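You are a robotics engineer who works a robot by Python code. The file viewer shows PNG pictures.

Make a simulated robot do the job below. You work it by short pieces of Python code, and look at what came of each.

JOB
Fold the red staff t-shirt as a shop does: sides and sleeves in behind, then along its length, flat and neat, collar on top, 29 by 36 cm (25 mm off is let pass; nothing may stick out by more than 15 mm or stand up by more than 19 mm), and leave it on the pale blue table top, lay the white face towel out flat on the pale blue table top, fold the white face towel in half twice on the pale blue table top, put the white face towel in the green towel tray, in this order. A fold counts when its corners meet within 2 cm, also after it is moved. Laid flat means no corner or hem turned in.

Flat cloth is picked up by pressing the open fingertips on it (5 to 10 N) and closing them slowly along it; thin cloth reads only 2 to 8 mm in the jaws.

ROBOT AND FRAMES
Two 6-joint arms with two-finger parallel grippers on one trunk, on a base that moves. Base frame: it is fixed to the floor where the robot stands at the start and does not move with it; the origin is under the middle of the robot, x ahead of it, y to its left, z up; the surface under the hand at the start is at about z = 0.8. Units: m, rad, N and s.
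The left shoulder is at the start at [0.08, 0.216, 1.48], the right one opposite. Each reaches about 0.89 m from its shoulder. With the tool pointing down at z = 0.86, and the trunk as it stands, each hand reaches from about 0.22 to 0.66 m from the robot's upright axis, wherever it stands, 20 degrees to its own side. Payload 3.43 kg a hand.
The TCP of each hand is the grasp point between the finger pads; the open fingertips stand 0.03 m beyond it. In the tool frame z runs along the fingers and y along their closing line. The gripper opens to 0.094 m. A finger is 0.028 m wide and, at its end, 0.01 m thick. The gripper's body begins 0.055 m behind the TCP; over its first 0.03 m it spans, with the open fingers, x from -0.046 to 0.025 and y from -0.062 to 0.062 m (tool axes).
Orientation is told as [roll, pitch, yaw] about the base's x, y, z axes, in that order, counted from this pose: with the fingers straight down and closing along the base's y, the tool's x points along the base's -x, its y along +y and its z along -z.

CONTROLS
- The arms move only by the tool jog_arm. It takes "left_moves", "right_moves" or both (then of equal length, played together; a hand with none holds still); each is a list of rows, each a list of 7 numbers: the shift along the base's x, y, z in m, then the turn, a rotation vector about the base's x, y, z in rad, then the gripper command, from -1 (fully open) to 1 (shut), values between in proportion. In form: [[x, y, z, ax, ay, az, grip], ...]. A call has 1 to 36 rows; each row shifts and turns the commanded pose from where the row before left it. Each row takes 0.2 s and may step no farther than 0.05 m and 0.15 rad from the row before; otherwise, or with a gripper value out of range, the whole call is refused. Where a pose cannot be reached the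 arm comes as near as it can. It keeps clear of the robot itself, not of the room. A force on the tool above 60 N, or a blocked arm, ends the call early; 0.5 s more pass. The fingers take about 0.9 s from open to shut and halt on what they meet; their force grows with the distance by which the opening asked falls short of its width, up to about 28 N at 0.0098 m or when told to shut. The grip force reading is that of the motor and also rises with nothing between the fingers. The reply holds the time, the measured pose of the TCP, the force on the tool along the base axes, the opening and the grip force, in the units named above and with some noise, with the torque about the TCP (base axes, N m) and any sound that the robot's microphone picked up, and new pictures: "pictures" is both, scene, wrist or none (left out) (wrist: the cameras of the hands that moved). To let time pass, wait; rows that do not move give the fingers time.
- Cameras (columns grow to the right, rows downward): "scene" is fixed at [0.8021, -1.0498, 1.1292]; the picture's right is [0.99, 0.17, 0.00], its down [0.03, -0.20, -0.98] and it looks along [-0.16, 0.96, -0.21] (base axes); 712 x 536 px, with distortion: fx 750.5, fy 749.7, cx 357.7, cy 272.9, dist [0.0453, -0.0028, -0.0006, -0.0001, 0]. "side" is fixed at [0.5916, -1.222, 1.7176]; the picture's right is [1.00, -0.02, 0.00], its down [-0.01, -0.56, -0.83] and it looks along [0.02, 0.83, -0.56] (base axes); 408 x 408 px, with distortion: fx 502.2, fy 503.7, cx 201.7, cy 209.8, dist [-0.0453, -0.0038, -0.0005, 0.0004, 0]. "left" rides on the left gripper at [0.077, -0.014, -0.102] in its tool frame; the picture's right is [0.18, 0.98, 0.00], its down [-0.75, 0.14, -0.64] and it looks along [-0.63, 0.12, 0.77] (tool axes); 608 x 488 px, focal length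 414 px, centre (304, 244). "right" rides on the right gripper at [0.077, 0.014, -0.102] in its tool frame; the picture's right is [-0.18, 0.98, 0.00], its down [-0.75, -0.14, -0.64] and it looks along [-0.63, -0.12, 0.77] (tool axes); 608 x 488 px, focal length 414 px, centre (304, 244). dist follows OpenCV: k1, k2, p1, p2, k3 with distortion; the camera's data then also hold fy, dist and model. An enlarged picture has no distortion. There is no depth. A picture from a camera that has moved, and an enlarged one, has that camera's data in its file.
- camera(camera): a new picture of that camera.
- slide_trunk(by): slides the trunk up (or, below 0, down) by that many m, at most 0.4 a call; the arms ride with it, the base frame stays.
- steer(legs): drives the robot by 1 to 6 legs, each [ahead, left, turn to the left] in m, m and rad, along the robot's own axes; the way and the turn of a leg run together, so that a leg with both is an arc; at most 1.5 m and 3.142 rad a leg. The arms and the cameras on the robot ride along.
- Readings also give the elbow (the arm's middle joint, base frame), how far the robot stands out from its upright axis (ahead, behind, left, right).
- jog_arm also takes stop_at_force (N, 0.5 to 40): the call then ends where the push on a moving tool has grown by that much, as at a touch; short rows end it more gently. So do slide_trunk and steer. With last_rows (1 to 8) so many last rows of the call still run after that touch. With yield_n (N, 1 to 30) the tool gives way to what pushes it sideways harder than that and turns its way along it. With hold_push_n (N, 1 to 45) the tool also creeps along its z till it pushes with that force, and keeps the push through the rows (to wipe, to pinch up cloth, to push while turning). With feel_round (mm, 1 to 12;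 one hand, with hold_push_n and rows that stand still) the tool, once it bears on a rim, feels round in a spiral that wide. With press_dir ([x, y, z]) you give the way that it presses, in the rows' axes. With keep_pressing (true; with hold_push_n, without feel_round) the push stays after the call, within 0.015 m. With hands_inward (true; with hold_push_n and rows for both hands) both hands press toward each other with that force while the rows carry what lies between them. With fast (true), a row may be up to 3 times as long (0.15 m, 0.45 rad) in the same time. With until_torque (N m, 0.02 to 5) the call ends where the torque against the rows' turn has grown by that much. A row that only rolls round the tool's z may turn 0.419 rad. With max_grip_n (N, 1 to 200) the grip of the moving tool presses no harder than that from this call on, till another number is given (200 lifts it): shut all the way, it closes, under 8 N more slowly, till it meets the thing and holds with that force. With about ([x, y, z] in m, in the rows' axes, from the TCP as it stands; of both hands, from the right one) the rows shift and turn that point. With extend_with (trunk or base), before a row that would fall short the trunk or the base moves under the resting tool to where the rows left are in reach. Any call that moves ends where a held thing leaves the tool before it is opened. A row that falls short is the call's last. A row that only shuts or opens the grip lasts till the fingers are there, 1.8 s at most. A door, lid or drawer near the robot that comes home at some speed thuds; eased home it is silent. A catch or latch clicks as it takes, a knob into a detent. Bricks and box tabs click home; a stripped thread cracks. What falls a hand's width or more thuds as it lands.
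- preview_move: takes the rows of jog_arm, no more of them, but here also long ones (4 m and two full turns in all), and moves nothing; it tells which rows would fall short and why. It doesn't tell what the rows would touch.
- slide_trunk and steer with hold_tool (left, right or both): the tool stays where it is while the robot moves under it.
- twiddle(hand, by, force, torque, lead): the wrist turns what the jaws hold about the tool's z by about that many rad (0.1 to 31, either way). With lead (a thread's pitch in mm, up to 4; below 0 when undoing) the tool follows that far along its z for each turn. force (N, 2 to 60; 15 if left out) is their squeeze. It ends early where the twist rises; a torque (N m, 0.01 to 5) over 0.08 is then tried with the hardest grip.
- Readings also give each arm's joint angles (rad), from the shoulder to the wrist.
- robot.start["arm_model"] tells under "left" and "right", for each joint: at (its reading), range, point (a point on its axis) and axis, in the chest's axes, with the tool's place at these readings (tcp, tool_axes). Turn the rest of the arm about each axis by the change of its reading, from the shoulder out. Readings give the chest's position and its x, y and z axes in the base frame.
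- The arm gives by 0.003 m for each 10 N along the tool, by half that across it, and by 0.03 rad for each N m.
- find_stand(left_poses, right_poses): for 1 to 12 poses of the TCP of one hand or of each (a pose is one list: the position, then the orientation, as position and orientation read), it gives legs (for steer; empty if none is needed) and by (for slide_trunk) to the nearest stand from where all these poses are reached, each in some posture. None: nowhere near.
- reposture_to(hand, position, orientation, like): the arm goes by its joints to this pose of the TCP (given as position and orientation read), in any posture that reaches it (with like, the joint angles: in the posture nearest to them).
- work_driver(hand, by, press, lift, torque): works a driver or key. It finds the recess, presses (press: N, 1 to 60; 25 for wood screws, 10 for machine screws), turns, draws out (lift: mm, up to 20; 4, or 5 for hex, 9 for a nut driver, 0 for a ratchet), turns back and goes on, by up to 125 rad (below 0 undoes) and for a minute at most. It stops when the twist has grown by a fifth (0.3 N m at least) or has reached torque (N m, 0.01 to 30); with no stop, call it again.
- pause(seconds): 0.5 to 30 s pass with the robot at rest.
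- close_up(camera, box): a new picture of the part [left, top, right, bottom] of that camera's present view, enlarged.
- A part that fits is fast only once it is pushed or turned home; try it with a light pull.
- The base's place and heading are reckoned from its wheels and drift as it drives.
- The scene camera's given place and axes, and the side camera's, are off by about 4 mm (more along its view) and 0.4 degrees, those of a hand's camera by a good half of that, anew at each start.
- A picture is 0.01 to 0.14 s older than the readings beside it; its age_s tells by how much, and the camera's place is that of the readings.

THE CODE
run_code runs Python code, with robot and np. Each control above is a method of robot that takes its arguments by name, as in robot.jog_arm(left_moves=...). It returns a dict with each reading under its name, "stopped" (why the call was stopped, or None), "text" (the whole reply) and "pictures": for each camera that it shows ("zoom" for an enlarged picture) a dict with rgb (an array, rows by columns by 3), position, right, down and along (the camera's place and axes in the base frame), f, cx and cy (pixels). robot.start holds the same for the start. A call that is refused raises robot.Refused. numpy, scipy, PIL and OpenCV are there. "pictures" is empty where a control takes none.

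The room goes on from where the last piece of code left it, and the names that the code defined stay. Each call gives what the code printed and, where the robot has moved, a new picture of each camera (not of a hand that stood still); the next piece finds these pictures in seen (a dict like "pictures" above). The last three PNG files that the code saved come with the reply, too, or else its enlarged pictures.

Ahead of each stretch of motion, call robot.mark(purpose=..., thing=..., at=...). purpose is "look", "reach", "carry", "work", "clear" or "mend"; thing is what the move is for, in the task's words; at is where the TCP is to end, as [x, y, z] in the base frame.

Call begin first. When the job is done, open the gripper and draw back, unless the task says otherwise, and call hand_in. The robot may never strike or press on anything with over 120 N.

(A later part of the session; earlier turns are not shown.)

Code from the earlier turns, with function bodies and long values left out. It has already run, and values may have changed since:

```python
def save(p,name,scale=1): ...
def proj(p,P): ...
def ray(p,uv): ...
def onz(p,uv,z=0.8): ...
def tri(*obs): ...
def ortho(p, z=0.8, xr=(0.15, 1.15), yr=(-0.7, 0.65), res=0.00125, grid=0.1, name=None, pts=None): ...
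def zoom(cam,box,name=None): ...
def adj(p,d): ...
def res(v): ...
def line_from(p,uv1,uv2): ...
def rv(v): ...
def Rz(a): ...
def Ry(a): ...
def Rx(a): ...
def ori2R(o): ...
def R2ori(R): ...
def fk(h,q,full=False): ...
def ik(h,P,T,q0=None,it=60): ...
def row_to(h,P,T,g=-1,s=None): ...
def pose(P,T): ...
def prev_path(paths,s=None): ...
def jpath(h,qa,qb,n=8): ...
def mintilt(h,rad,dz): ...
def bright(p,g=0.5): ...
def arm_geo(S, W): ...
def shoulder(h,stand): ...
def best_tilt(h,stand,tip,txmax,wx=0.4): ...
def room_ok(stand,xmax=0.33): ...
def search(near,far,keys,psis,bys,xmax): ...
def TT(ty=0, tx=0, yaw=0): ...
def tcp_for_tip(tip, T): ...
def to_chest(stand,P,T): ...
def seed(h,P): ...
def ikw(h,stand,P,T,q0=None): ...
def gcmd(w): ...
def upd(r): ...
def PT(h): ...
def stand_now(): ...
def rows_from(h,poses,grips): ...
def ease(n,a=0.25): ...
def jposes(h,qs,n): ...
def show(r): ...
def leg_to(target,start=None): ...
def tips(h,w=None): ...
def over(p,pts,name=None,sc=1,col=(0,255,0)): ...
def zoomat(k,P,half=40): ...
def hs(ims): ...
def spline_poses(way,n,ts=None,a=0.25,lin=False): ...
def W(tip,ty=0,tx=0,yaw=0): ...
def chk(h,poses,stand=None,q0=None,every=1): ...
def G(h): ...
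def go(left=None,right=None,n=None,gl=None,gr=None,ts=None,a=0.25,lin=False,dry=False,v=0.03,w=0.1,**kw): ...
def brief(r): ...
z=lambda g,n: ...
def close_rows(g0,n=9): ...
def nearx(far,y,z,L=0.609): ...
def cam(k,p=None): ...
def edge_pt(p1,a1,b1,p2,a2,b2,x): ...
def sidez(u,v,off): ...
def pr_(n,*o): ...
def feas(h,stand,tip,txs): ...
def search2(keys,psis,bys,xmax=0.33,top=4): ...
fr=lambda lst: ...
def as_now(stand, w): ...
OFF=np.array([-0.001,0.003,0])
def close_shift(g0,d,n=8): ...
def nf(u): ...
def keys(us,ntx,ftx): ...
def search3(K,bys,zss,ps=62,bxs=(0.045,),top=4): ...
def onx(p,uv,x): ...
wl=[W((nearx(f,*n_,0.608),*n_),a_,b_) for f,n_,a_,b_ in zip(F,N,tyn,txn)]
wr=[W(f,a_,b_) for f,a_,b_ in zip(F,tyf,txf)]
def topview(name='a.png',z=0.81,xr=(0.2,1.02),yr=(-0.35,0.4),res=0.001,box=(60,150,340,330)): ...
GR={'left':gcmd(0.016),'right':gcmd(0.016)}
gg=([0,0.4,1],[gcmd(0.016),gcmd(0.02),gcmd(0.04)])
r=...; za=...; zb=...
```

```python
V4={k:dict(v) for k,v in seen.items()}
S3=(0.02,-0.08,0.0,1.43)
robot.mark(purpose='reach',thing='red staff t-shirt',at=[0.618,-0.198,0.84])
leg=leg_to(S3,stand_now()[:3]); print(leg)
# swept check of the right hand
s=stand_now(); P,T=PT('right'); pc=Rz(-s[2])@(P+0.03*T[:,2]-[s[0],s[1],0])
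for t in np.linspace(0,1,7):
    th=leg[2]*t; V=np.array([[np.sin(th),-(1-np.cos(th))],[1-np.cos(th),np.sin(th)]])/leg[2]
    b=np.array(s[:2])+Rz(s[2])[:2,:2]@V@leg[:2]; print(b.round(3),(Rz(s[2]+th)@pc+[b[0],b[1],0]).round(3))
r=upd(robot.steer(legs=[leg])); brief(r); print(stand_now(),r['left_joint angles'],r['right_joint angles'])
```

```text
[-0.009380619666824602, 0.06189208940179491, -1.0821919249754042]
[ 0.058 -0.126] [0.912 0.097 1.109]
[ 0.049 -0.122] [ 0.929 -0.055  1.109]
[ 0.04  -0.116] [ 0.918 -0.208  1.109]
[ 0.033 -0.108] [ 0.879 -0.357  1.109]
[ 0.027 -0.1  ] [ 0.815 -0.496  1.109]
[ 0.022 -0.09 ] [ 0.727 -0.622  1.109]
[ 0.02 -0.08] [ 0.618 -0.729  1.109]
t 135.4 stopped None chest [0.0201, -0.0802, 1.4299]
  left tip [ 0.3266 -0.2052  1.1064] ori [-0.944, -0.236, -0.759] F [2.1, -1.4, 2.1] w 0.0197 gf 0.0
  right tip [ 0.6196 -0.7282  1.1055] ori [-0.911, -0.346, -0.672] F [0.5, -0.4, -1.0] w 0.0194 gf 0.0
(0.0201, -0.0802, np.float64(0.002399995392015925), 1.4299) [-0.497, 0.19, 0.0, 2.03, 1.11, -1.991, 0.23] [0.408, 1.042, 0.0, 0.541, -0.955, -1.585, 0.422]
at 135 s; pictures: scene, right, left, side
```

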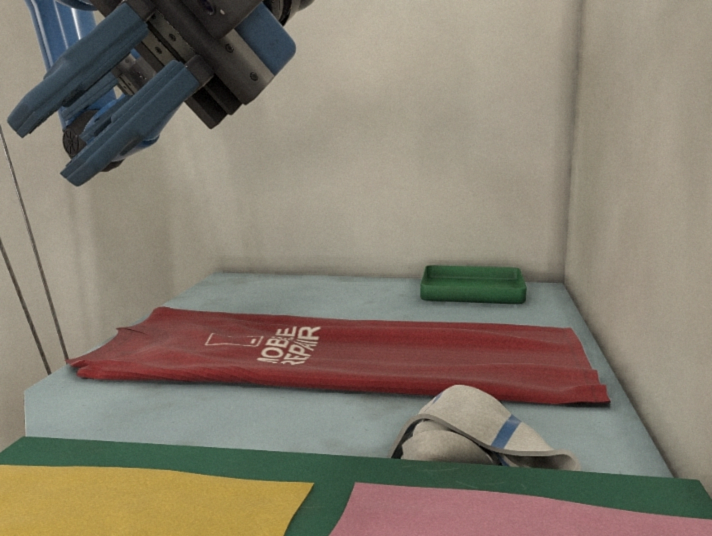

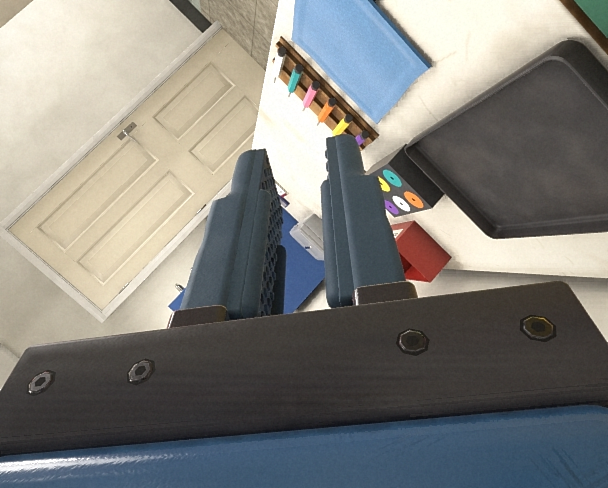

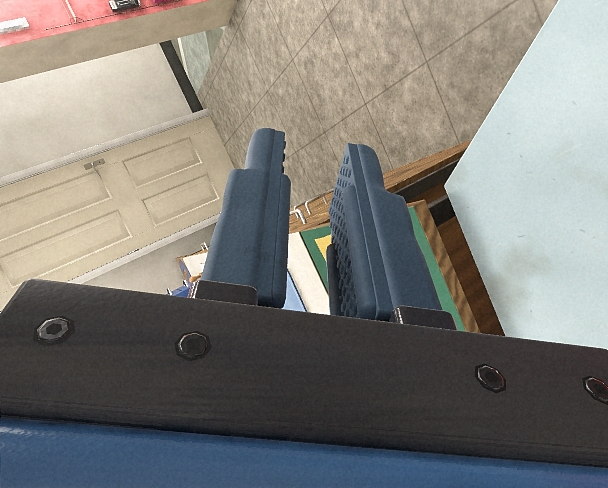

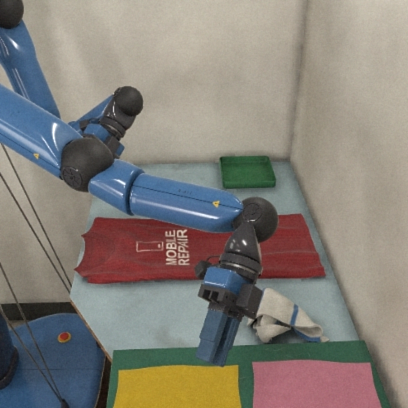

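```python
def jgo(left=None,right=None,gl=None,gr=None,n=None,dry=False,v=0.042,w=0.13,q0={},**kw):
    tg={}
    for h,ws in [('left',left),('right',right)]:
        if ws is None: continue
        qs=[]
        for w_ in ws:
            Pc,Tc=to_chest(stand_now(),*w_); sd=seed(h,Pc); best=None
            for j7 in ([q0[h][6]] if h in q0 else [0,1.5,-1.5]):
                s_=np.array(q0[h]) if h in q0 else sd.copy(); s_[6]=j7
                q,e=ik(h,Pc,Tc,s_)
                if best is None or e<best[1]-1e-4: best=(q,e)
            print(h,best[0].round(2),round(best[1],4)); qs.append(best[0])
        tg[h]=qs
    if n is None:
        for n in range(3,37):
            m=0
            for h in tg:
                A_=np.array(rows_from(h,jposes(h,tg[h],n),[0]*n)); m=max(m,np.linalg.norm(A_[:,:3],axis=1).max()/v,np.linalg.norm(A_[:,3:6],axis=1).max()/w)
            if m<=1: break
    args={}
    for h,ws in [('left',left),('right',right)]:
        if ws is None: continue
        ps=jposes(h,tg[h],n); d=ws[-1][0]-ps[-1][0]
        ps=[(p+d*(i+1)/n,t) for i,(p,t) in enumerate(ps)]
        g=(gl if h=='left' else gr); g=GR[h] if g is None else g
        args[h+'_moves']=rows_from(h,ps,[g]*n)
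        if dry: print(h,np.array([p+0.03*t[:,2] for p,t in ps])[::max(1,n//7)].round(2).tolist())
    tx=robot.preview_move(**args)['text']
    if dry or 'every row' not in tx: print('n',n,tx); return None
    r=upd(robot.jog_arm(**args,**kw))
    for h in tg: GR[h]=args[h+'_moves'][-1][6]
    return r
wl=[W((0.613,0.042,0.885),0,0,-88)]; wr=[W((0.622,-0.198,0.885),0,0,92)]
jgo(wl,wr,dry=True)
r=jgo(wl,wr,gl=gcmd(0.056),gr=gcmd(0.056)); brief(r)
```

```text
left [-0.18  0.49  0.    1.18  0.   -1.66 -1.36] 0.0
right [-0.18  0.52  0.    1.13 -0.   -1.65 -1.42] 0.0
left [[0.33, -0.21, 1.11], [0.36, -0.2, 1.09], [0.42, -0.19, 1.05], [0.47, -0.17, 1.01], [0.52, -0.13, 0.97], [0.56, -0.08, 0.94], [0.59, -0.03, 0.91], [0.61, 0.02, 0.89], [0.61, 0.04, 0.88]]
right [[0.62, -0.72, 1.11], [0.64, -0.68, 1.08], [0.66, -0.61, 1.04], [0.68, -0.54, 1.0], [0.68, -0.46, 0.96], [0.68, -0.37, 0.93], [0.66, -0.29, 0.91], [0.64, -0.23, 0.89], [0.62, -0.2, 0.88]]
n 25 every row is in reach
left [-0.18  0.49  0.    1.18  0.   -1.66 -1.36] 0.0
right [-0.18  0.52  0.    1.13 -0.   -1.65 -1.42] 0.0
t 140.8 stopped None chest [0.0199, -0.0804, 1.4299]
  left tip [0.6128 0.0415 0.8851] ori [-0.002, 0.002, -1.536] F [1.5, -2.0, 1.0] w 0.0556 gf 0.1
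  right tip [ 0.6218 -0.1983  0.8848] ori [-0.002, 0.002, 1.606] F [0.8, 0.5, -1.4] w 0.0564 gf 0.0
at 141 s; pictures: scene, right, left, side
```

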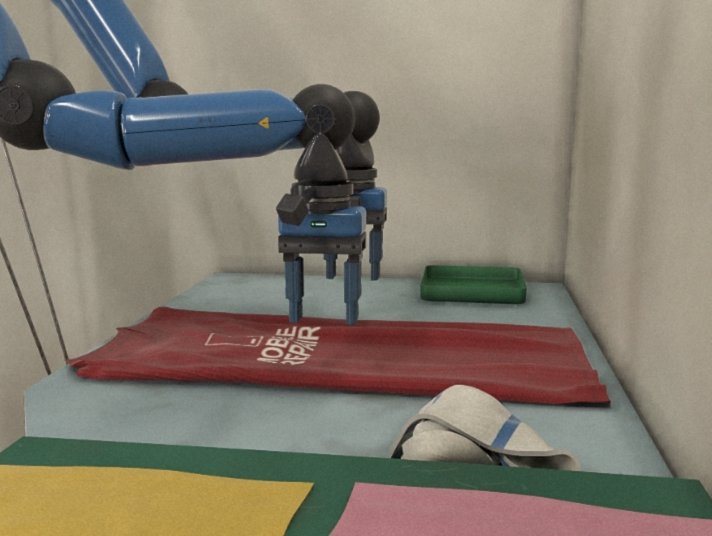

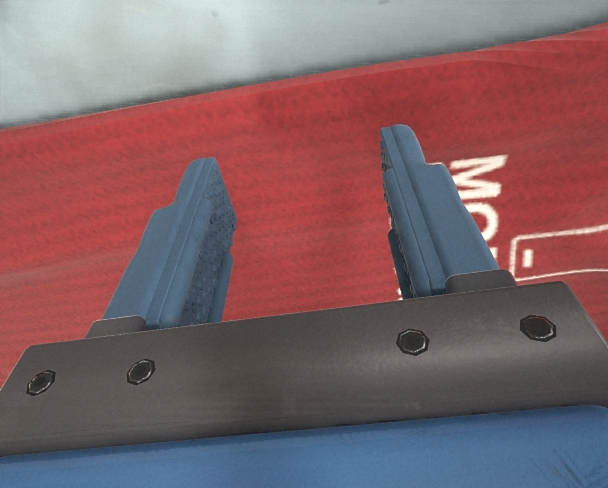

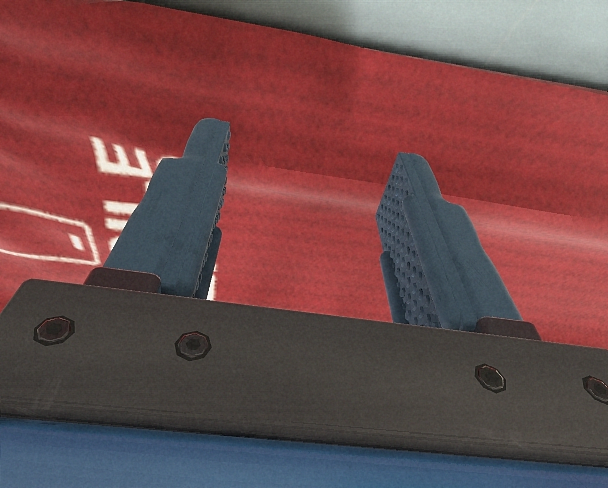

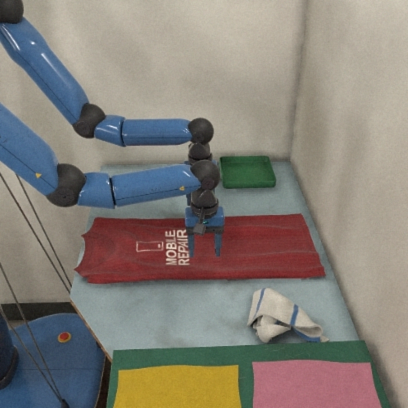

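```python
for z_ in [0.808]:
    print('R edge',[onz(seen['right'],uv,z_).round(4) for uv in [(0,128),(150,101),(300,73),(450,52),(607,26)]])
    print('L edge',[onz(seen['left'],uv,z_).round(4) for uv in [(125,0),(250,25),(360,46),(480,69),(607,92)]])
pr_('logo corner',(seen['right'],(513,237)),(seen['left'],(100,265)))
pr_('logo corner2',(seen['right'],(511,279)),(seen['left'],(88,225)))
pr_('logo dot',(seen['right'],(528,258)),(seen['left'],(77,243)))
zs_=cam('side',zoom('side',[120,215,220,285],'a.png')); zc=cam('scene',zoom('scene',[200,300,340,400],'b.png'))
def zat(k,P,half): 
    p=zoomat(k,P,half); p['position']=p['position']+OFF; return p
row=[over(zat('scene',(PT('right')[0]+PT('left')[0])/2-[0,0,0.03],50),tips('left')+tips('right')),over(zat('side',PT('right')[0],34),tips('right'))]
save(hs(row),'c.png')
```

```text
R edge [array([ 0.7854, -0.2064,  0.808 ]), array([ 0.7003, -0.2083,  0.808 ]), array([ 0.6222, -0.2106,  0.808 ]), array([ 0.5503, -0.2094,  0.808 ]), array([ 0.4803, -0.2101,  0.808 ])]
L edge [array([0.5266, 0.0658, 0.808 ]), array([0.5819, 0.0679, 0.808 ]), array([0.6338, 0.0703, 0.808 ]), array([0.694, 0.073, 0.808]), array([0.7619, 0.0767, 0.808 ])]
logo corner [ 0.5053 -0.095   0.8159] [0.7 0.8]
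logo corner2 [ 0.502  -0.0598  0.8183] [0.3 0.4]
logo dot [ 0.4936 -0.0768  0.8174] [0.7 0.8]
at 141 s; pictures: a.png, b.png, c.png
```

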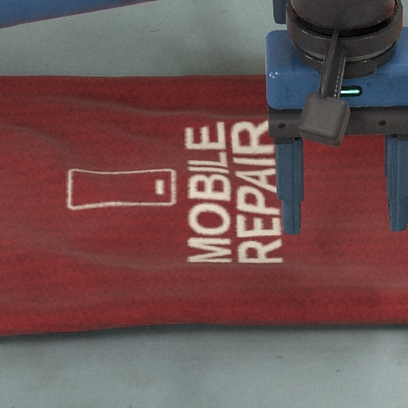

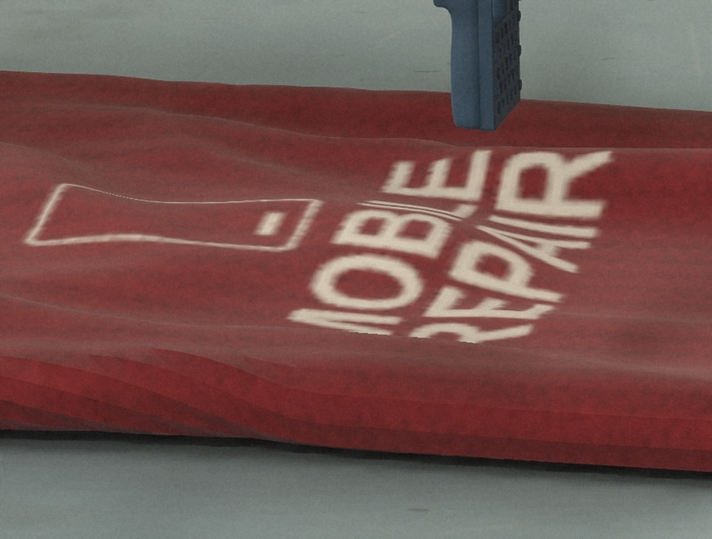

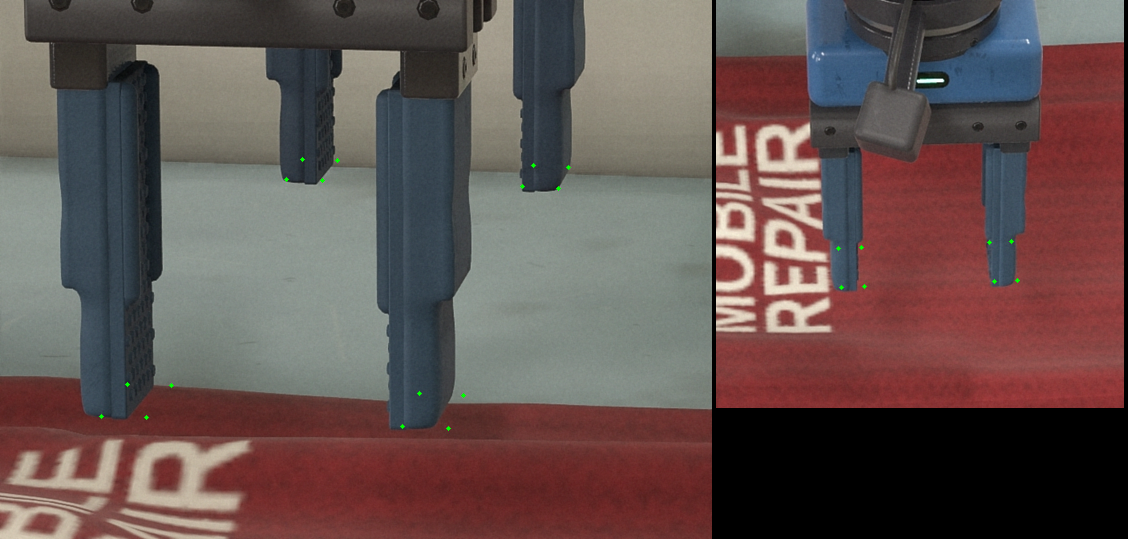

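```python
OFF=np.array([0.002,0.008,0])
r=go([W((0.615,0.051,0.8095),0,0,-87.5)],[W((0.625,-0.192,0.8095),0,0,92.5)],v=0.018); brief(r)
r=upd(robot.jog_arm(left_moves=z(GR['left'],5),right_moves=z(GR['right'],5),hold_push_n=8)); brief(r)
def close2(g0,n=6,wl_=0.02):
    return [[0,0,0,0,0,0,float(g)] for g in np.linspace(g0,gcmd(wl_),n+1)[1:]]+[[0,0,0,0,0,0,1.0]]*2
r=upd(robot.jog_arm(left_moves=close2(GR['left']),right_moves=close2(GR['right']),hold_push_n=8)); brief(r)
GR={'left':1.0,'right':1.0}
zc=zoom('scene',[230,290,410,425])
```

```text
t 142.5 stopped None chest [0.0195, -0.0802, 1.4299]
  left tip [0.6141 0.0514 0.8092] ori [-0.002, 0.0, -1.527] F [2.5, -0.6, 2.3] w 0.0556 gf 0.1
  right tip [ 0.6247 -0.1915  0.81  ] ori [-0.002, 0.002, 1.613] F [0.6, 0.2, -0.2] w 0.0564 gf 0.0
t 144.1 stopped None chest [0.0183, -0.0802, 1.43]
  left tip [0.6142 0.0508 0.8047] ori [0.0, 0.0, -1.527] F [3.6, -0.4, 6.7] w 0.0556 gf 0.1
  right tip [ 0.6254 -0.1921  0.8043] ori [-0.005, 0.002, 1.613] F [0.5, 0.1, 6.1] w 0.0564 gf 0.0
t 148.5 stopped None chest [0.0173, -0.0803, 1.4299]
  left tip [0.6149 0.0507 0.8043] ori [0.007, -0.005, -1.527] F [1.8, 0.6, 9.5] w 0.0065 gf 20.5
  right tip [ 0.6254 -0.1917  0.8041] ori [-0.005, -0.003, 1.618] F [0.9, 1.7, 6.6] w 0.0081 gf 15.9
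at 149 s; pictures: scene, right, left, side, 388_zoom.png
```

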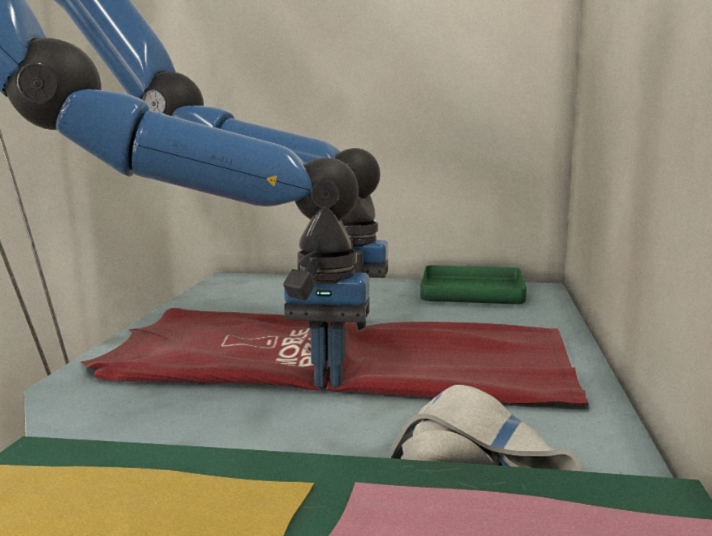

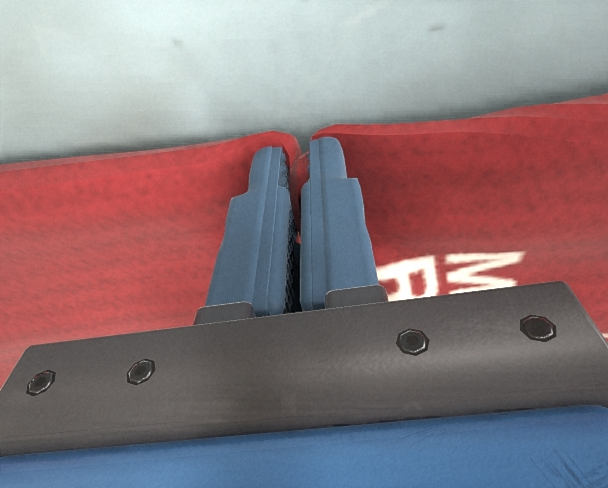

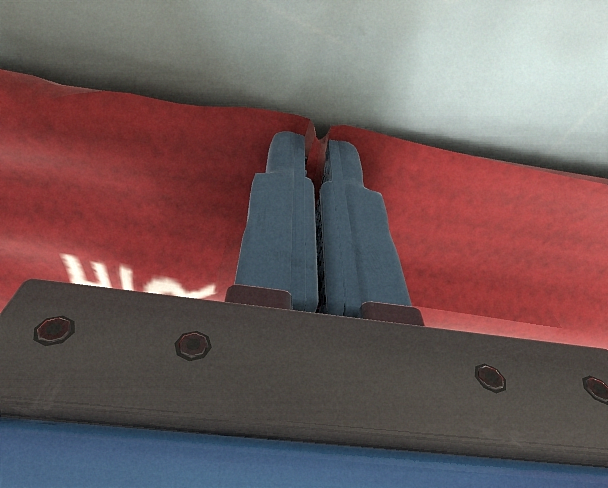

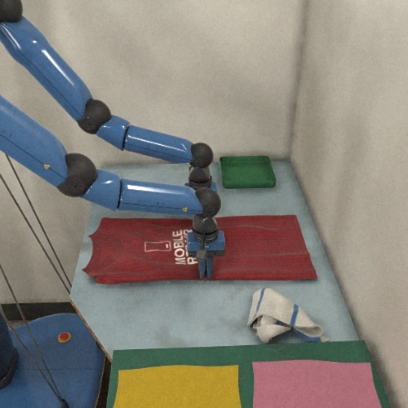

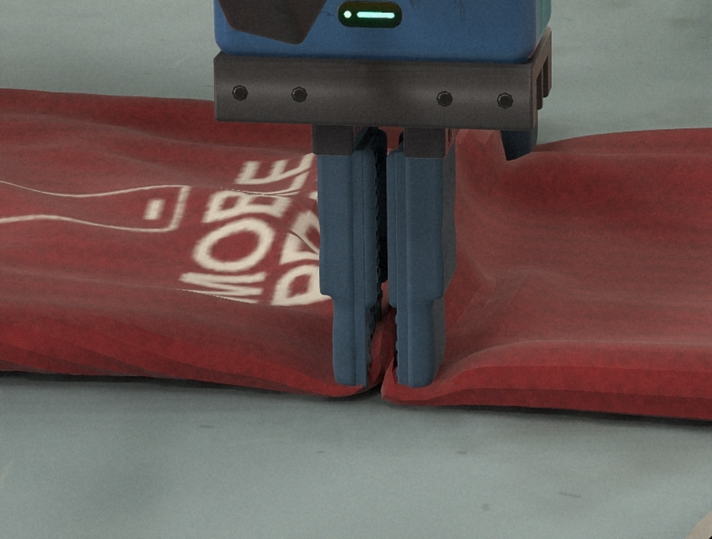

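```python
robot.mark(purpose='work',thing='red staff t-shirt',at=[0.33,-0.19,1.23])
r=go([W((0.60,0.0515,0.84),0,0,-88),W((0.535,0.052,0.955),5,0,-89)],[W((0.609,-0.192,0.84),0,0,92),W((0.54,-0.192,0.955),5,0,91)],ts=[0,0.27,1],v=0.022); brief(r)
zc=zoom('scene',[60,180,500,430])
```

```text
t 151.6 stopped None chest [0.0201, -0.0804, 1.4299]
  left tip [0.5348 0.0525 0.951 ] ori [0.082, 0.003, -1.552] F [0.4, -1.0, -0.3] w 0.0062 gf 20.6
  right tip [ 0.5391 -0.1928  0.9508] ori [-0.075, 0.002, 1.586] F [1.7, 1.6, -2.2] w 0.0081 gf 15.4
at 152 s; pictures: scene, right, left, side, 392_zoom.png
```

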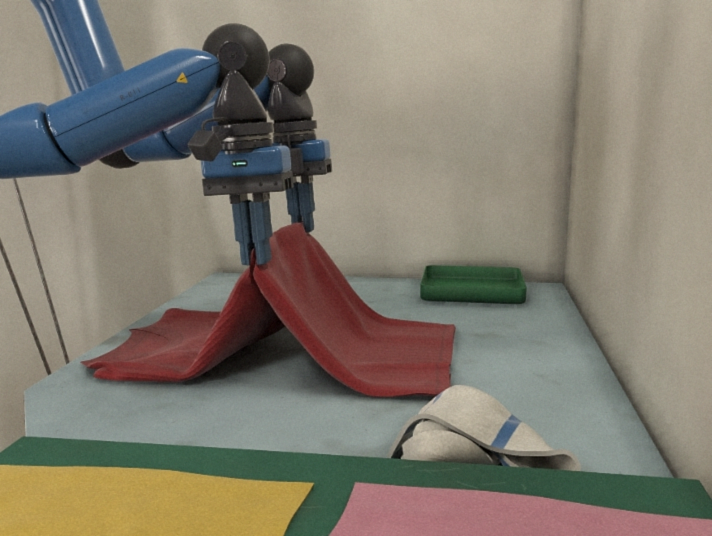

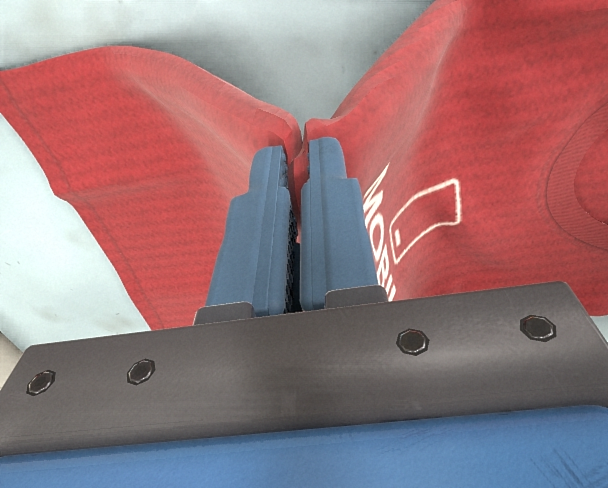

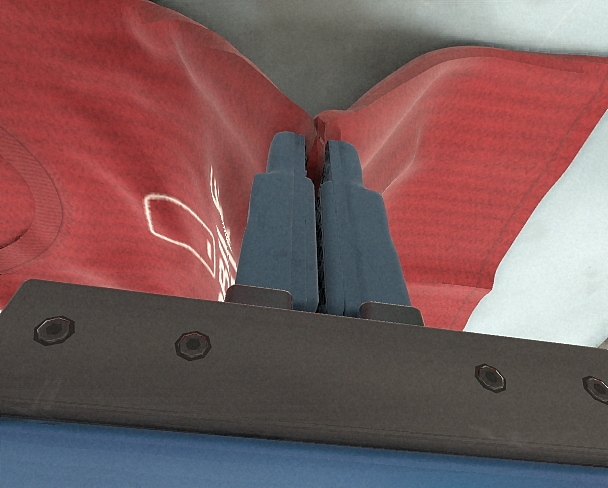

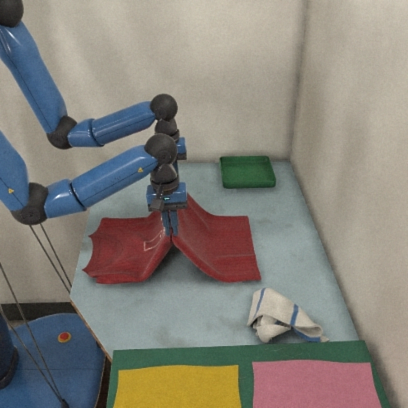

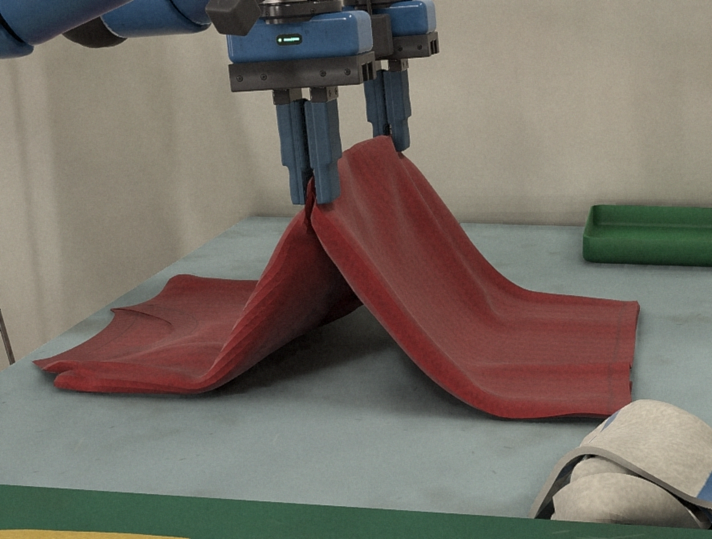

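```python
r=upd(robot.slide_trunk(by=0.07)); 
r=upd(robot.steer(legs=[[-0.15,0,0]])); brief(r)
wl=[W((0.405,0.052,1.11),18,0,-90),W((0.41,0.052,1.195),32,0,-90)]; wr=[W((0.405,-0.193,1.11),18,0,90),W((0.41,-0.193,1.195),32,0,90)]
go(wl,wr,dry=True,v=0.022)
r=go(wl,wr,v=0.022); brief(r)
zc=zoom('scene',[0,60,440,430])
```

```text
t 155.6 stopped None chest [-0.1334, -0.0813, 1.5003]
  left tip [0.3824 0.0509 1.0218] ori [0.086, 0.003, -1.553] F [0.9, -1.4, 0.0] w 0.0062 gf 21.0
  right tip [ 0.3867 -0.1932  1.0212] ori [-0.082, 0.002, 1.587] F [1.4, 2.6, -0.6] w 0.0081 gf 15.0
left err 0.0001 J1 -0.24..-0.20 elbow 1.79..2.24 roll -0.14..-0.03 wrist -1.96..-1.92 J7 -1.42..-1.36
right err 0.0001 J1 -0.30..-0.24 elbow 1.76..2.22 roll -0.17..-0.03 wrist -1.96..-1.92 J7 -1.38..-1.35
n 10 every row is in reach
t 159.2 stopped None chest [-0.1301, -0.0813, 1.5003]
  left tip [0.4124 0.0526 1.194 ] ori [0.555, 0.002, -1.569] F [-0.5, -2.6, -3.1] w 0.0062 gf 21.0
  right tip [ 0.4124 -0.1928  1.1942] ori [-0.558, 0.002, 1.573] F [2.2, -1.4, -4.5] w 0.0078 gf 14.3
at 160 s; pictures: scene, right, left, side, 399_zoom.png
```

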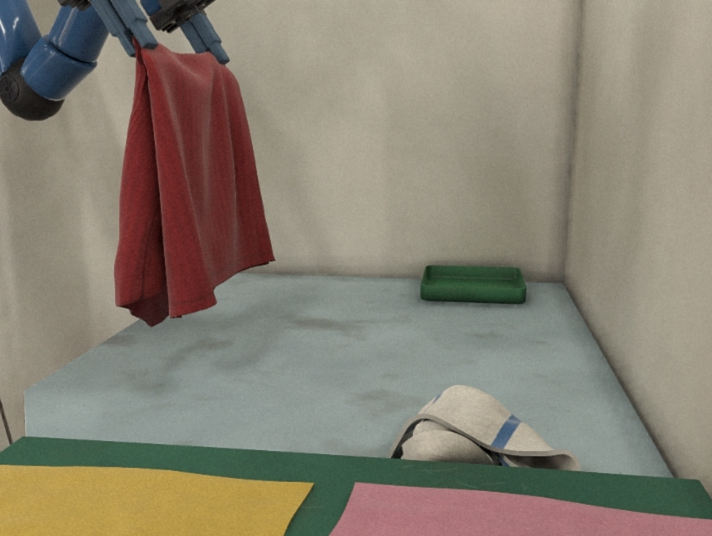

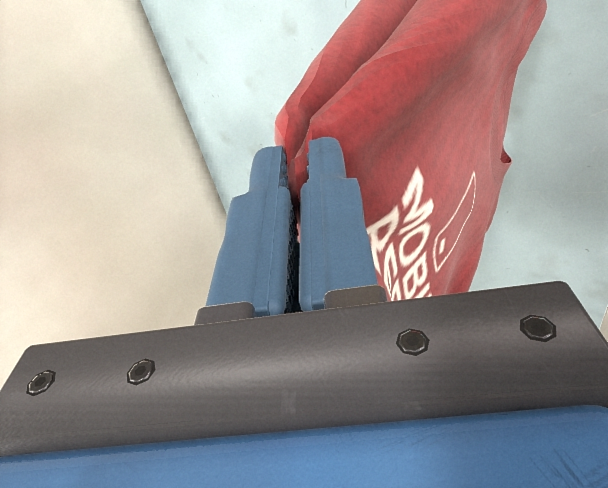

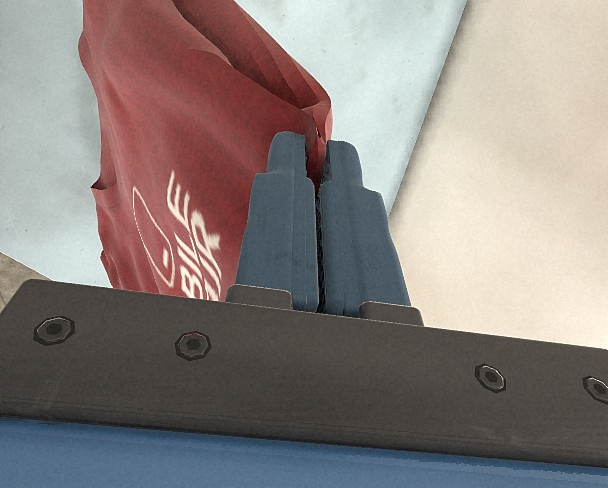

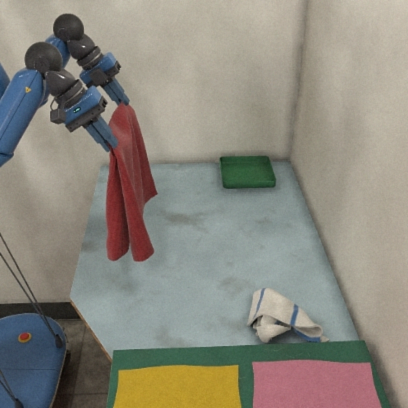

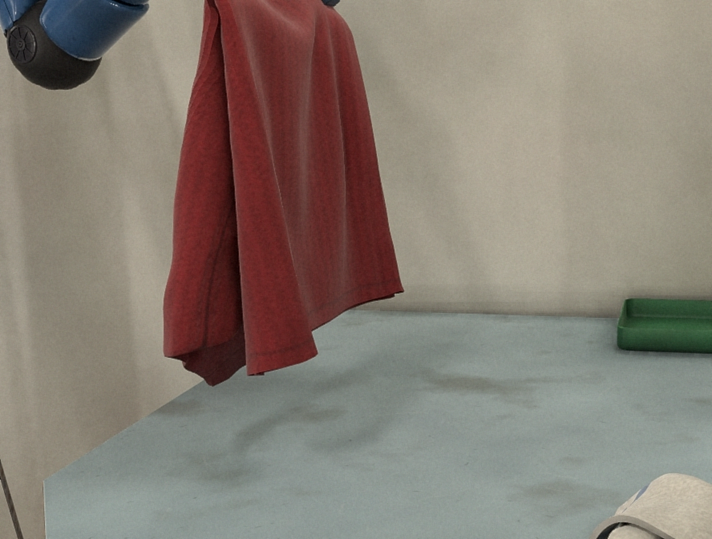

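```python
V5={k:dict(v) for k,v in seen.items()}
za=cam('scene',zoom('scene',[90,190,290,340])); zb=cam('side',zoom('side',[80,165,180,275]))
save(bright(za,0.7),'a.png',1.4); save(bright(zb,0.7),'b.png',2)
zl=zoom('left',[40,0,360,300]); zr=zoom('right',[250,0,570,300]); save(hs([zl['rgb'],zr['rgb']]),'c.png')
```

```text
at 161 s; pictures: a.png, b.png, c.png
```

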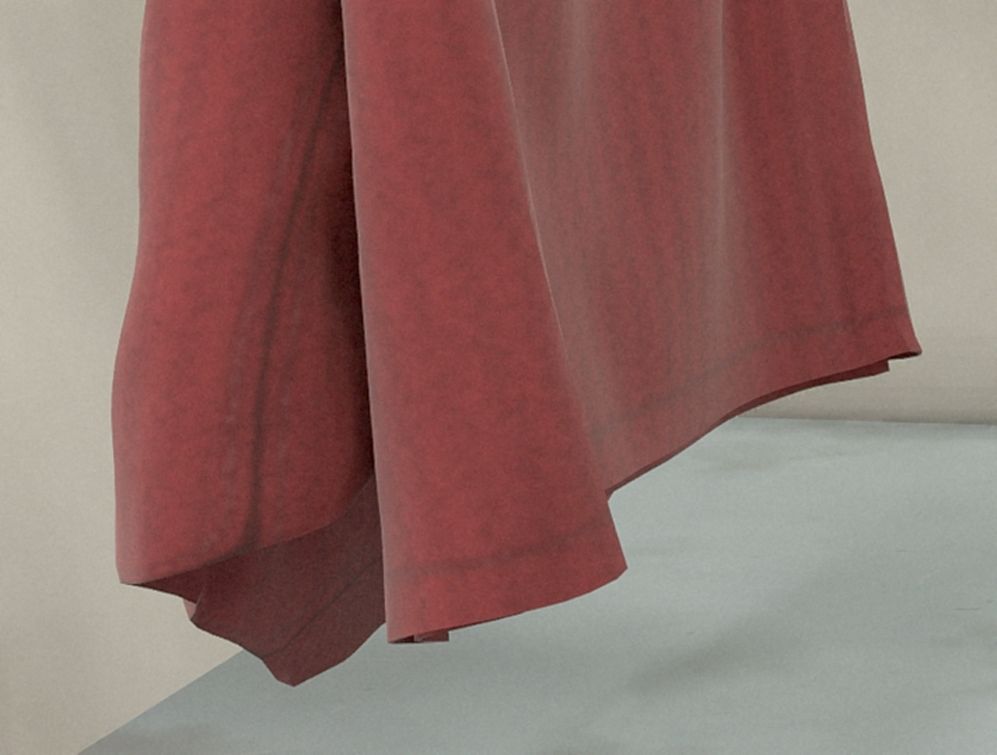

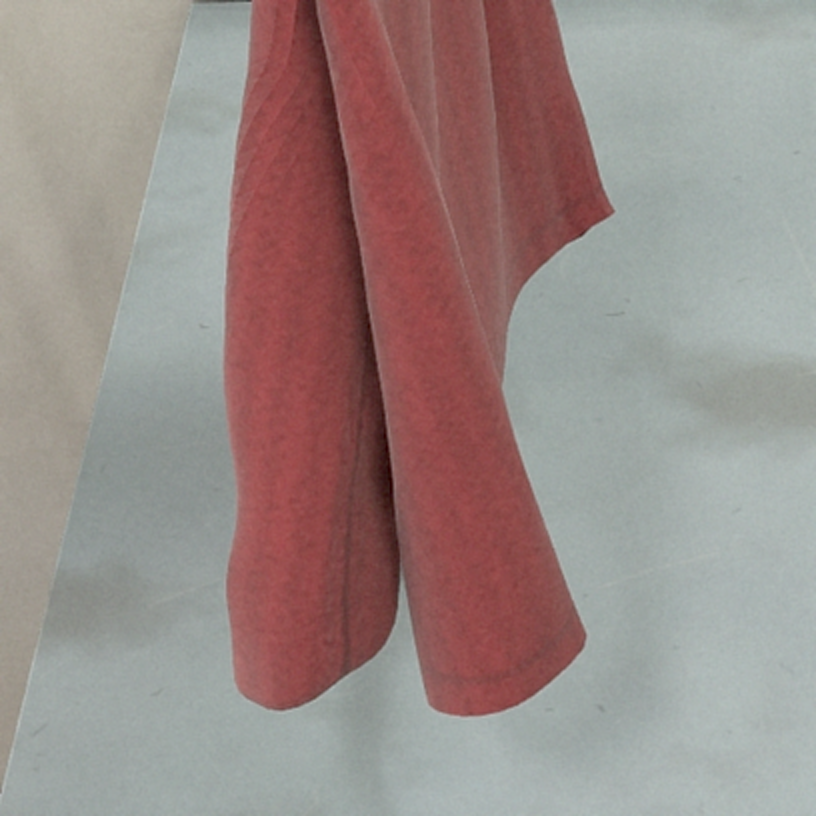

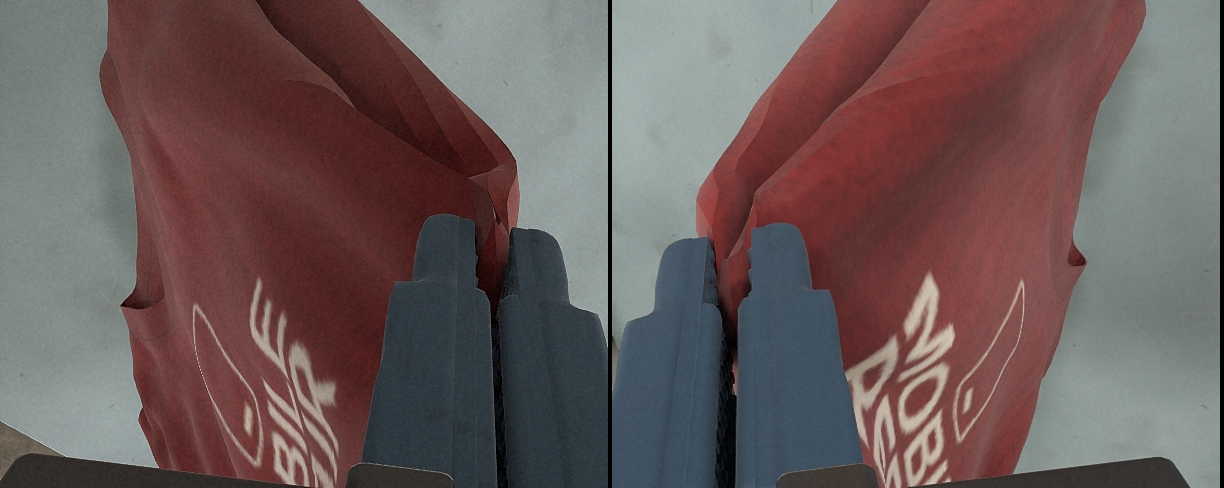

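```python
pr_('hem L',(za,(921/1.4,352/1.4)),(zb,(614/2,211/2)))
pr_('hem R far',(za,(627/1.4,568/1.4)),(zb,(586/2,637/2)))
pr_('hem R near',(za,(388/1.4,642/1.4)),(zb,(432/2,710/2)))
pr_('shoulder R',(za,(121/1.4,582/1.4)),(zb,(240/2,693/2)))
pr_('neck?',(zl,(121,305)),(zr,(1086-612,262)))
print(onx(za,(293/1.4,685/1.4),0.39),onx(za,(293/1.4,685/1.4),0.40))
def plan(stand,tip,y_l,y_r,tys):
    for ty in tys:
        ok=True; out=[]
        for h,y,yaw in [('left',y_l,-90),('right',y_r,90)]:
            w_=W((tip[0],y,tip[1]),ty,0,yaw); Pc,Tc=to_chest(stand,*w_); sd=seed(h,Pc); sd[6]=-1.4
            q,e=ik(h,Pc,Tc,sd); ok&=(e<5e-4 and q[5]>-1.99 and q[3]>0.25); out.append(q[[0,3,5]].round(2).tolist())
        if ok: return ty,out
    return None
yl,yr=0.305,0.06
for stand,tips_ in [((-0.21,0.09,0,1.5),[(0.30,1.19),(0.29,1.15),(0.31,1.11),(0.38,1.06),(0.45,1.0),(0.5,0.96)]),((-0.1,0.09,0,1.42),[(0.45,1.0),(0.5,0.96),(0.56,0.9)]),((0.06,0.09,0,1.30),[(0.52,0.96),(0.56,0.91),(0.6,0.87),(0.645,0.822)]),((0.08,0.1,0,1.28),[(0.56,0.91),(0.6,0.87),(0.645,0.822)])]:
    print(stand)
    for t in tips_: print('  ',t,plan(stand,t,yl,yr,range(-40,70,3)))
```

```text
hem L [0.4891 0.0684 0.9023] [0.4 0.2]
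hem R far [ 0.4934 -0.2075  0.9031] [0.5 0.2]
hem R near [ 0.4407 -0.2271  0.8878] [0.6 0.3]
shoulder R [ 0.3769 -0.2326  0.9011] [0.4 0.2]
neck? [ 0.3683 -0.083   0.9792] [7.4 7.7]
[ 0.39       -0.17187076  0.85911022] [ 0.4        -0.19285219  0.86557134]
(-0.21, 0.09, 0, 1.5)
   (0.3, 1.19) (32, [[-0.0, 2.38, -1.98], [-0.55, 2.21, -1.97]])
   (0.29, 1.15) (26, [[-0.0, 2.3, -1.97], [-0.53, 2.14, -1.97]])
   (0.31, 1.11) (20, [[-0.0, 2.12, -1.94], [-0.48, 1.97, -1.93]])
   (0.38, 1.06) (2, [[-0.0, 1.53, -1.97], [-0.35, 1.37, -1.91]])
   (0.45, 1.0) (-4, [[-0.0, 0.82, -1.66], [-0.3, 0.46, -1.48]])
   (0.5, 0.96) (14, [[-0.0, 0.83, -1.27], [-0.31, 0.47, -1.11]])
(-0.1, 0.09, 0, 1.42)
   (0.45, 1.0) (11, [[-0.0, 1.87, -1.97], [-0.41, 1.72, -1.93]])
   (0.5, 0.96) (-7, [[-0.0, 1.26, -1.97], [-0.33, 1.08, -1.89]])
   (0.56, 0.9) (-1, [[-0.0, 0.85, -1.59], [-0.31, 0.52, -1.43]])
(0.06, 0.09, 0, 1.3)
   (0.52, 0.96) (32, [[-0.0, 2.49, -1.9], [-0.63, 2.31, -1.93]])
   (0.56, 0.91) (20, [[-0.0, 2.19, -1.96], [-0.5, 2.03, -1.95]])
   (0.6, 0.87) (11, [[-0.0, 1.89, -1.95], [-0.42, 1.74, -1.92]])
   (0.645, 0.822) (-10, [[-0.0, 1.23, -1.98], [-0.33, 1.04, -1.89]])
(0.08, 0.1, 0, 1.28)
   (0.56, 0.91) (23, [[-0.03, 2.31, -1.98], [-0.52, 2.16, -1.98]])
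   (0.6, 0.87) (14, [[-0.03, 2.03, -1.99], [-0.43, 1.89, -1.96]])
   (0.645, 0.822) (2, [[-0.02, 1.6, -1.96], [-0.35, 1.47, -1.91]])
at 161 s; pictures: none, as the robot has not moved
```

```python
yl,yr=0.30,0.055
for bx in [0.06,0.08]:
  for zs in [1.33,1.36,1.39,1.42]:
    stand=(bx,0.10,0,zs); print(stand,plan(stand,(0.645,0.822),yl,yr,range(-40,70,2)),plan(stand,(0.54,0.965),yl,yr,range(-40,70,2)))
for t in [(0.25,1.165),(0.32,1.10),(0.38,1.085),(0.44,1.06)]: print(t,plan((-0.24,0.10,0,1.5),t,yl,yr,range(-40,70,2)))
```

```text
(0.06, 0.1, 0, 1.33) (-22, [[-0.03, 0.74, -1.9], [-0.28, 0.37, -1.7]]) (24, [[-0.05, 2.33, -1.98], [-0.51, 2.19, -1.98]])
(0.06, 0.1, 0, 1.36) (-18, [[-0.03, 0.77, -1.8], [-0.29, 0.44, -1.63]]) (20, [[-0.05, 2.24, -1.96], [-0.49, 2.11, -1.96]])
(0.06, 0.1, 0, 1.39) (-14, [[-0.03, 0.78, -1.69], [-0.29, 0.47, -1.53]]) (14, [[-0.05, 2.13, -1.97], [-0.46, 2.0, -1.96]])
(0.06, 0.1, 0, 1.42) (-10, [[-0.03, 0.77, -1.57], [-0.3, 0.45, -1.41]]) (8, [[-0.04, 2.01, -1.98], [-0.43, 1.88, -1.96]])
(0.08, 0.1, 0, 1.33) (-26, [[-0.03, 0.76, -1.96], [-0.28, 0.42, -1.78]]) (26, [[-0.06, 2.4, -1.94], [-0.55, 2.26, -1.97]])
(0.08, 0.1, 0, 1.36) (-22, [[-0.03, 0.78, -1.86], [-0.29, 0.47, -1.7]]) (20, [[-0.05, 2.3, -1.96], [-0.52, 2.16, -1.97]])
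(0.08, 0.1, 0, 1.39) (-18, [[-0.03, 0.8, -1.76], [-0.3, 0.49, -1.6]]) (14, [[-0.05, 2.19, -1.98], [-0.49, 2.06, -1.98]])
(0.08, 0.1, 0, 1.42) (-14, [[-0.03, 0.79, -1.64], [-0.3, 0.48, -1.48]]) (10, [[-0.05, 2.09, -1.95], [-0.47, 1.96, -1.95]])
(0.25, 1.165) (30, [[-0.05, 2.39, -1.95], [-0.53, 2.25, -1.96]])
(0.32, 1.1) (14, [[-0.04, 1.9, -1.97], [-0.38, 1.78, -1.94]])
(0.38, 1.085) (2, [[-0.03, 1.43, -1.98], [-0.31, 1.3, -1.92]])
(0.44, 1.06) (-6, [[-0.03, 0.77, -1.77], [-0.27, 0.44, -1.6]])
at 161 s; pictures: none, as the robot has not moved
```

```python
robot.mark(purpose='carry',thing='red staff t-shirt',at=[0.25,0.055,1.19])
s=stand_now(); r=upd(robot.steer(legs=[leg_to((-0.24,0.10,0.0),s[:3])])); brief(r)
def pair(x,z_,ty): return W((x,yl,z_),ty,0,-90),W((x,yr,z_),ty,0,90)
def gop(lst,**kw):
    ps=[pair(*p) for p in lst]; return go([p[0] for p in ps],[p[1] for p in ps],**kw)
r=gop([(0.252,1.16,31)],v=0.018); brief(r)
robot.mark(purpose='work',thing='red staff t-shirt',at=[0.645,0.055,0.85])
r=gop([(0.27,1.128,24),(0.32,1.108,15)],v=0.012); brief(r)
zc=zoom('scene',[0,100,340,380])
```

```text
t 163.0 stopped None chest [-0.2371, 0.0959, 1.5003]
  left tip [0.3048 0.2312 1.1932] ori [0.555, 0.003, -1.567] F [2.5, 0.8, -1.0] w 0.0062 gf 20.7
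  right tip [ 0.3052 -0.0142  1.1927] ori [-0.557, 0.0, 1.574] F [0.5, 0.4, -3.8] w 0.0078 gf 14.5
t 165.7 stopped None chest [-0.2392, 0.0992, 1.5003]
  left tip [0.2505 0.3022 1.1607] ori [0.543, -0.002, -1.569] F [0.1, -1.1, -1.8] w 0.0062 gf 20.9
  right tip [0.2498 0.0579 1.1614] ori [-0.543, 0.0, 1.571] F [-0.7, -0.9, -3.2] w 0.0078 gf 14.6
t 169.6 stopped None chest [-0.2397, 0.0992, 1.5003]
  left tip [0.3195 0.3    1.1085] ori [0.265, 0.002, -1.574] F [-0.2, -0.4, -1.7] w 0.0062 gf 20.4
  right tip [0.3203 0.0546 1.1081] ori [-0.258, 0.004, 1.574] F [-1.2, 2.7, -2.5] w 0.0078 gf 14.3
at 170 s; pictures: scene, right, left, side, 410_zoom.png
```

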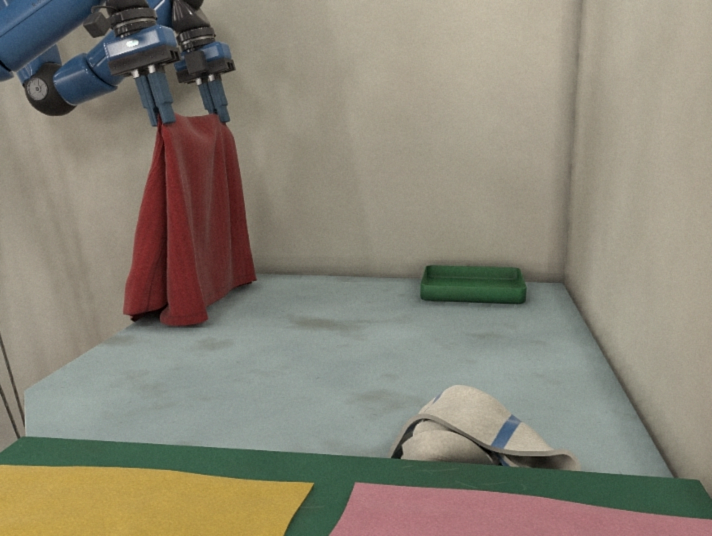

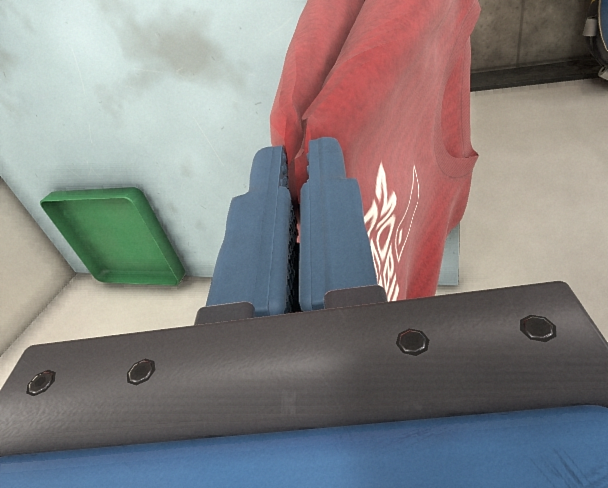

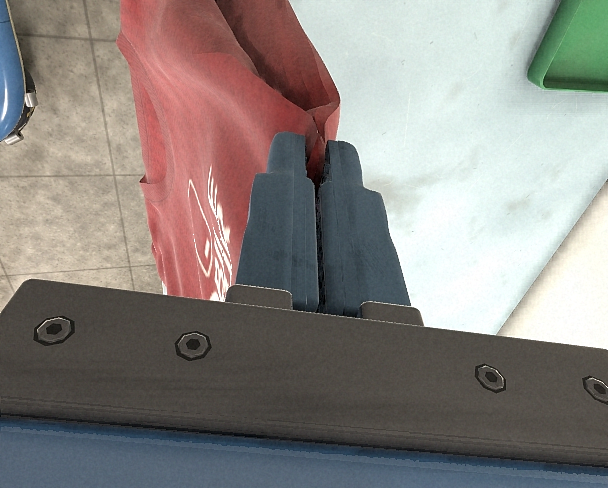

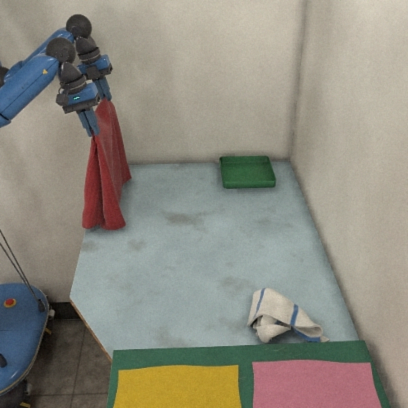

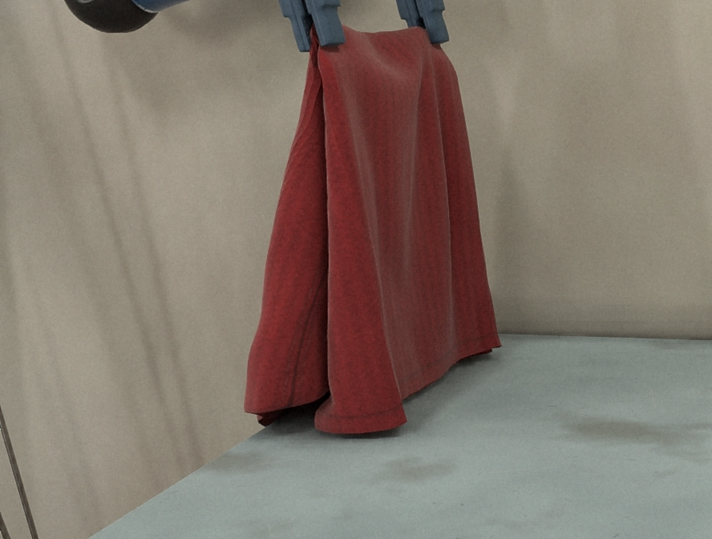

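```python
r=gop([(0.385,1.096,8),(0.45,1.066,3)],v=0.016); brief(r)
zc=zoom('scene',[40,120,360,360]); zs_=zoom('side',[70,110,200,240])
```

```text
t 173.8 stopped None chest [-0.239, 0.0992, 1.5003]
  left tip [0.4509 0.2999 1.0652] ori [0.051, 0.002, -1.569] F [0.9, 0.7, -0.7] w 0.0062 gf 20.9
  right tip [0.451  0.0548 1.0659] ori [-0.056, 0.0, 1.567] F [-0.7, 1.4, -2.3] w 0.0076 gf 13.8
at 175 s; pictures: scene, right, left, side, 414_zoom.png, 415_zoom.png
```

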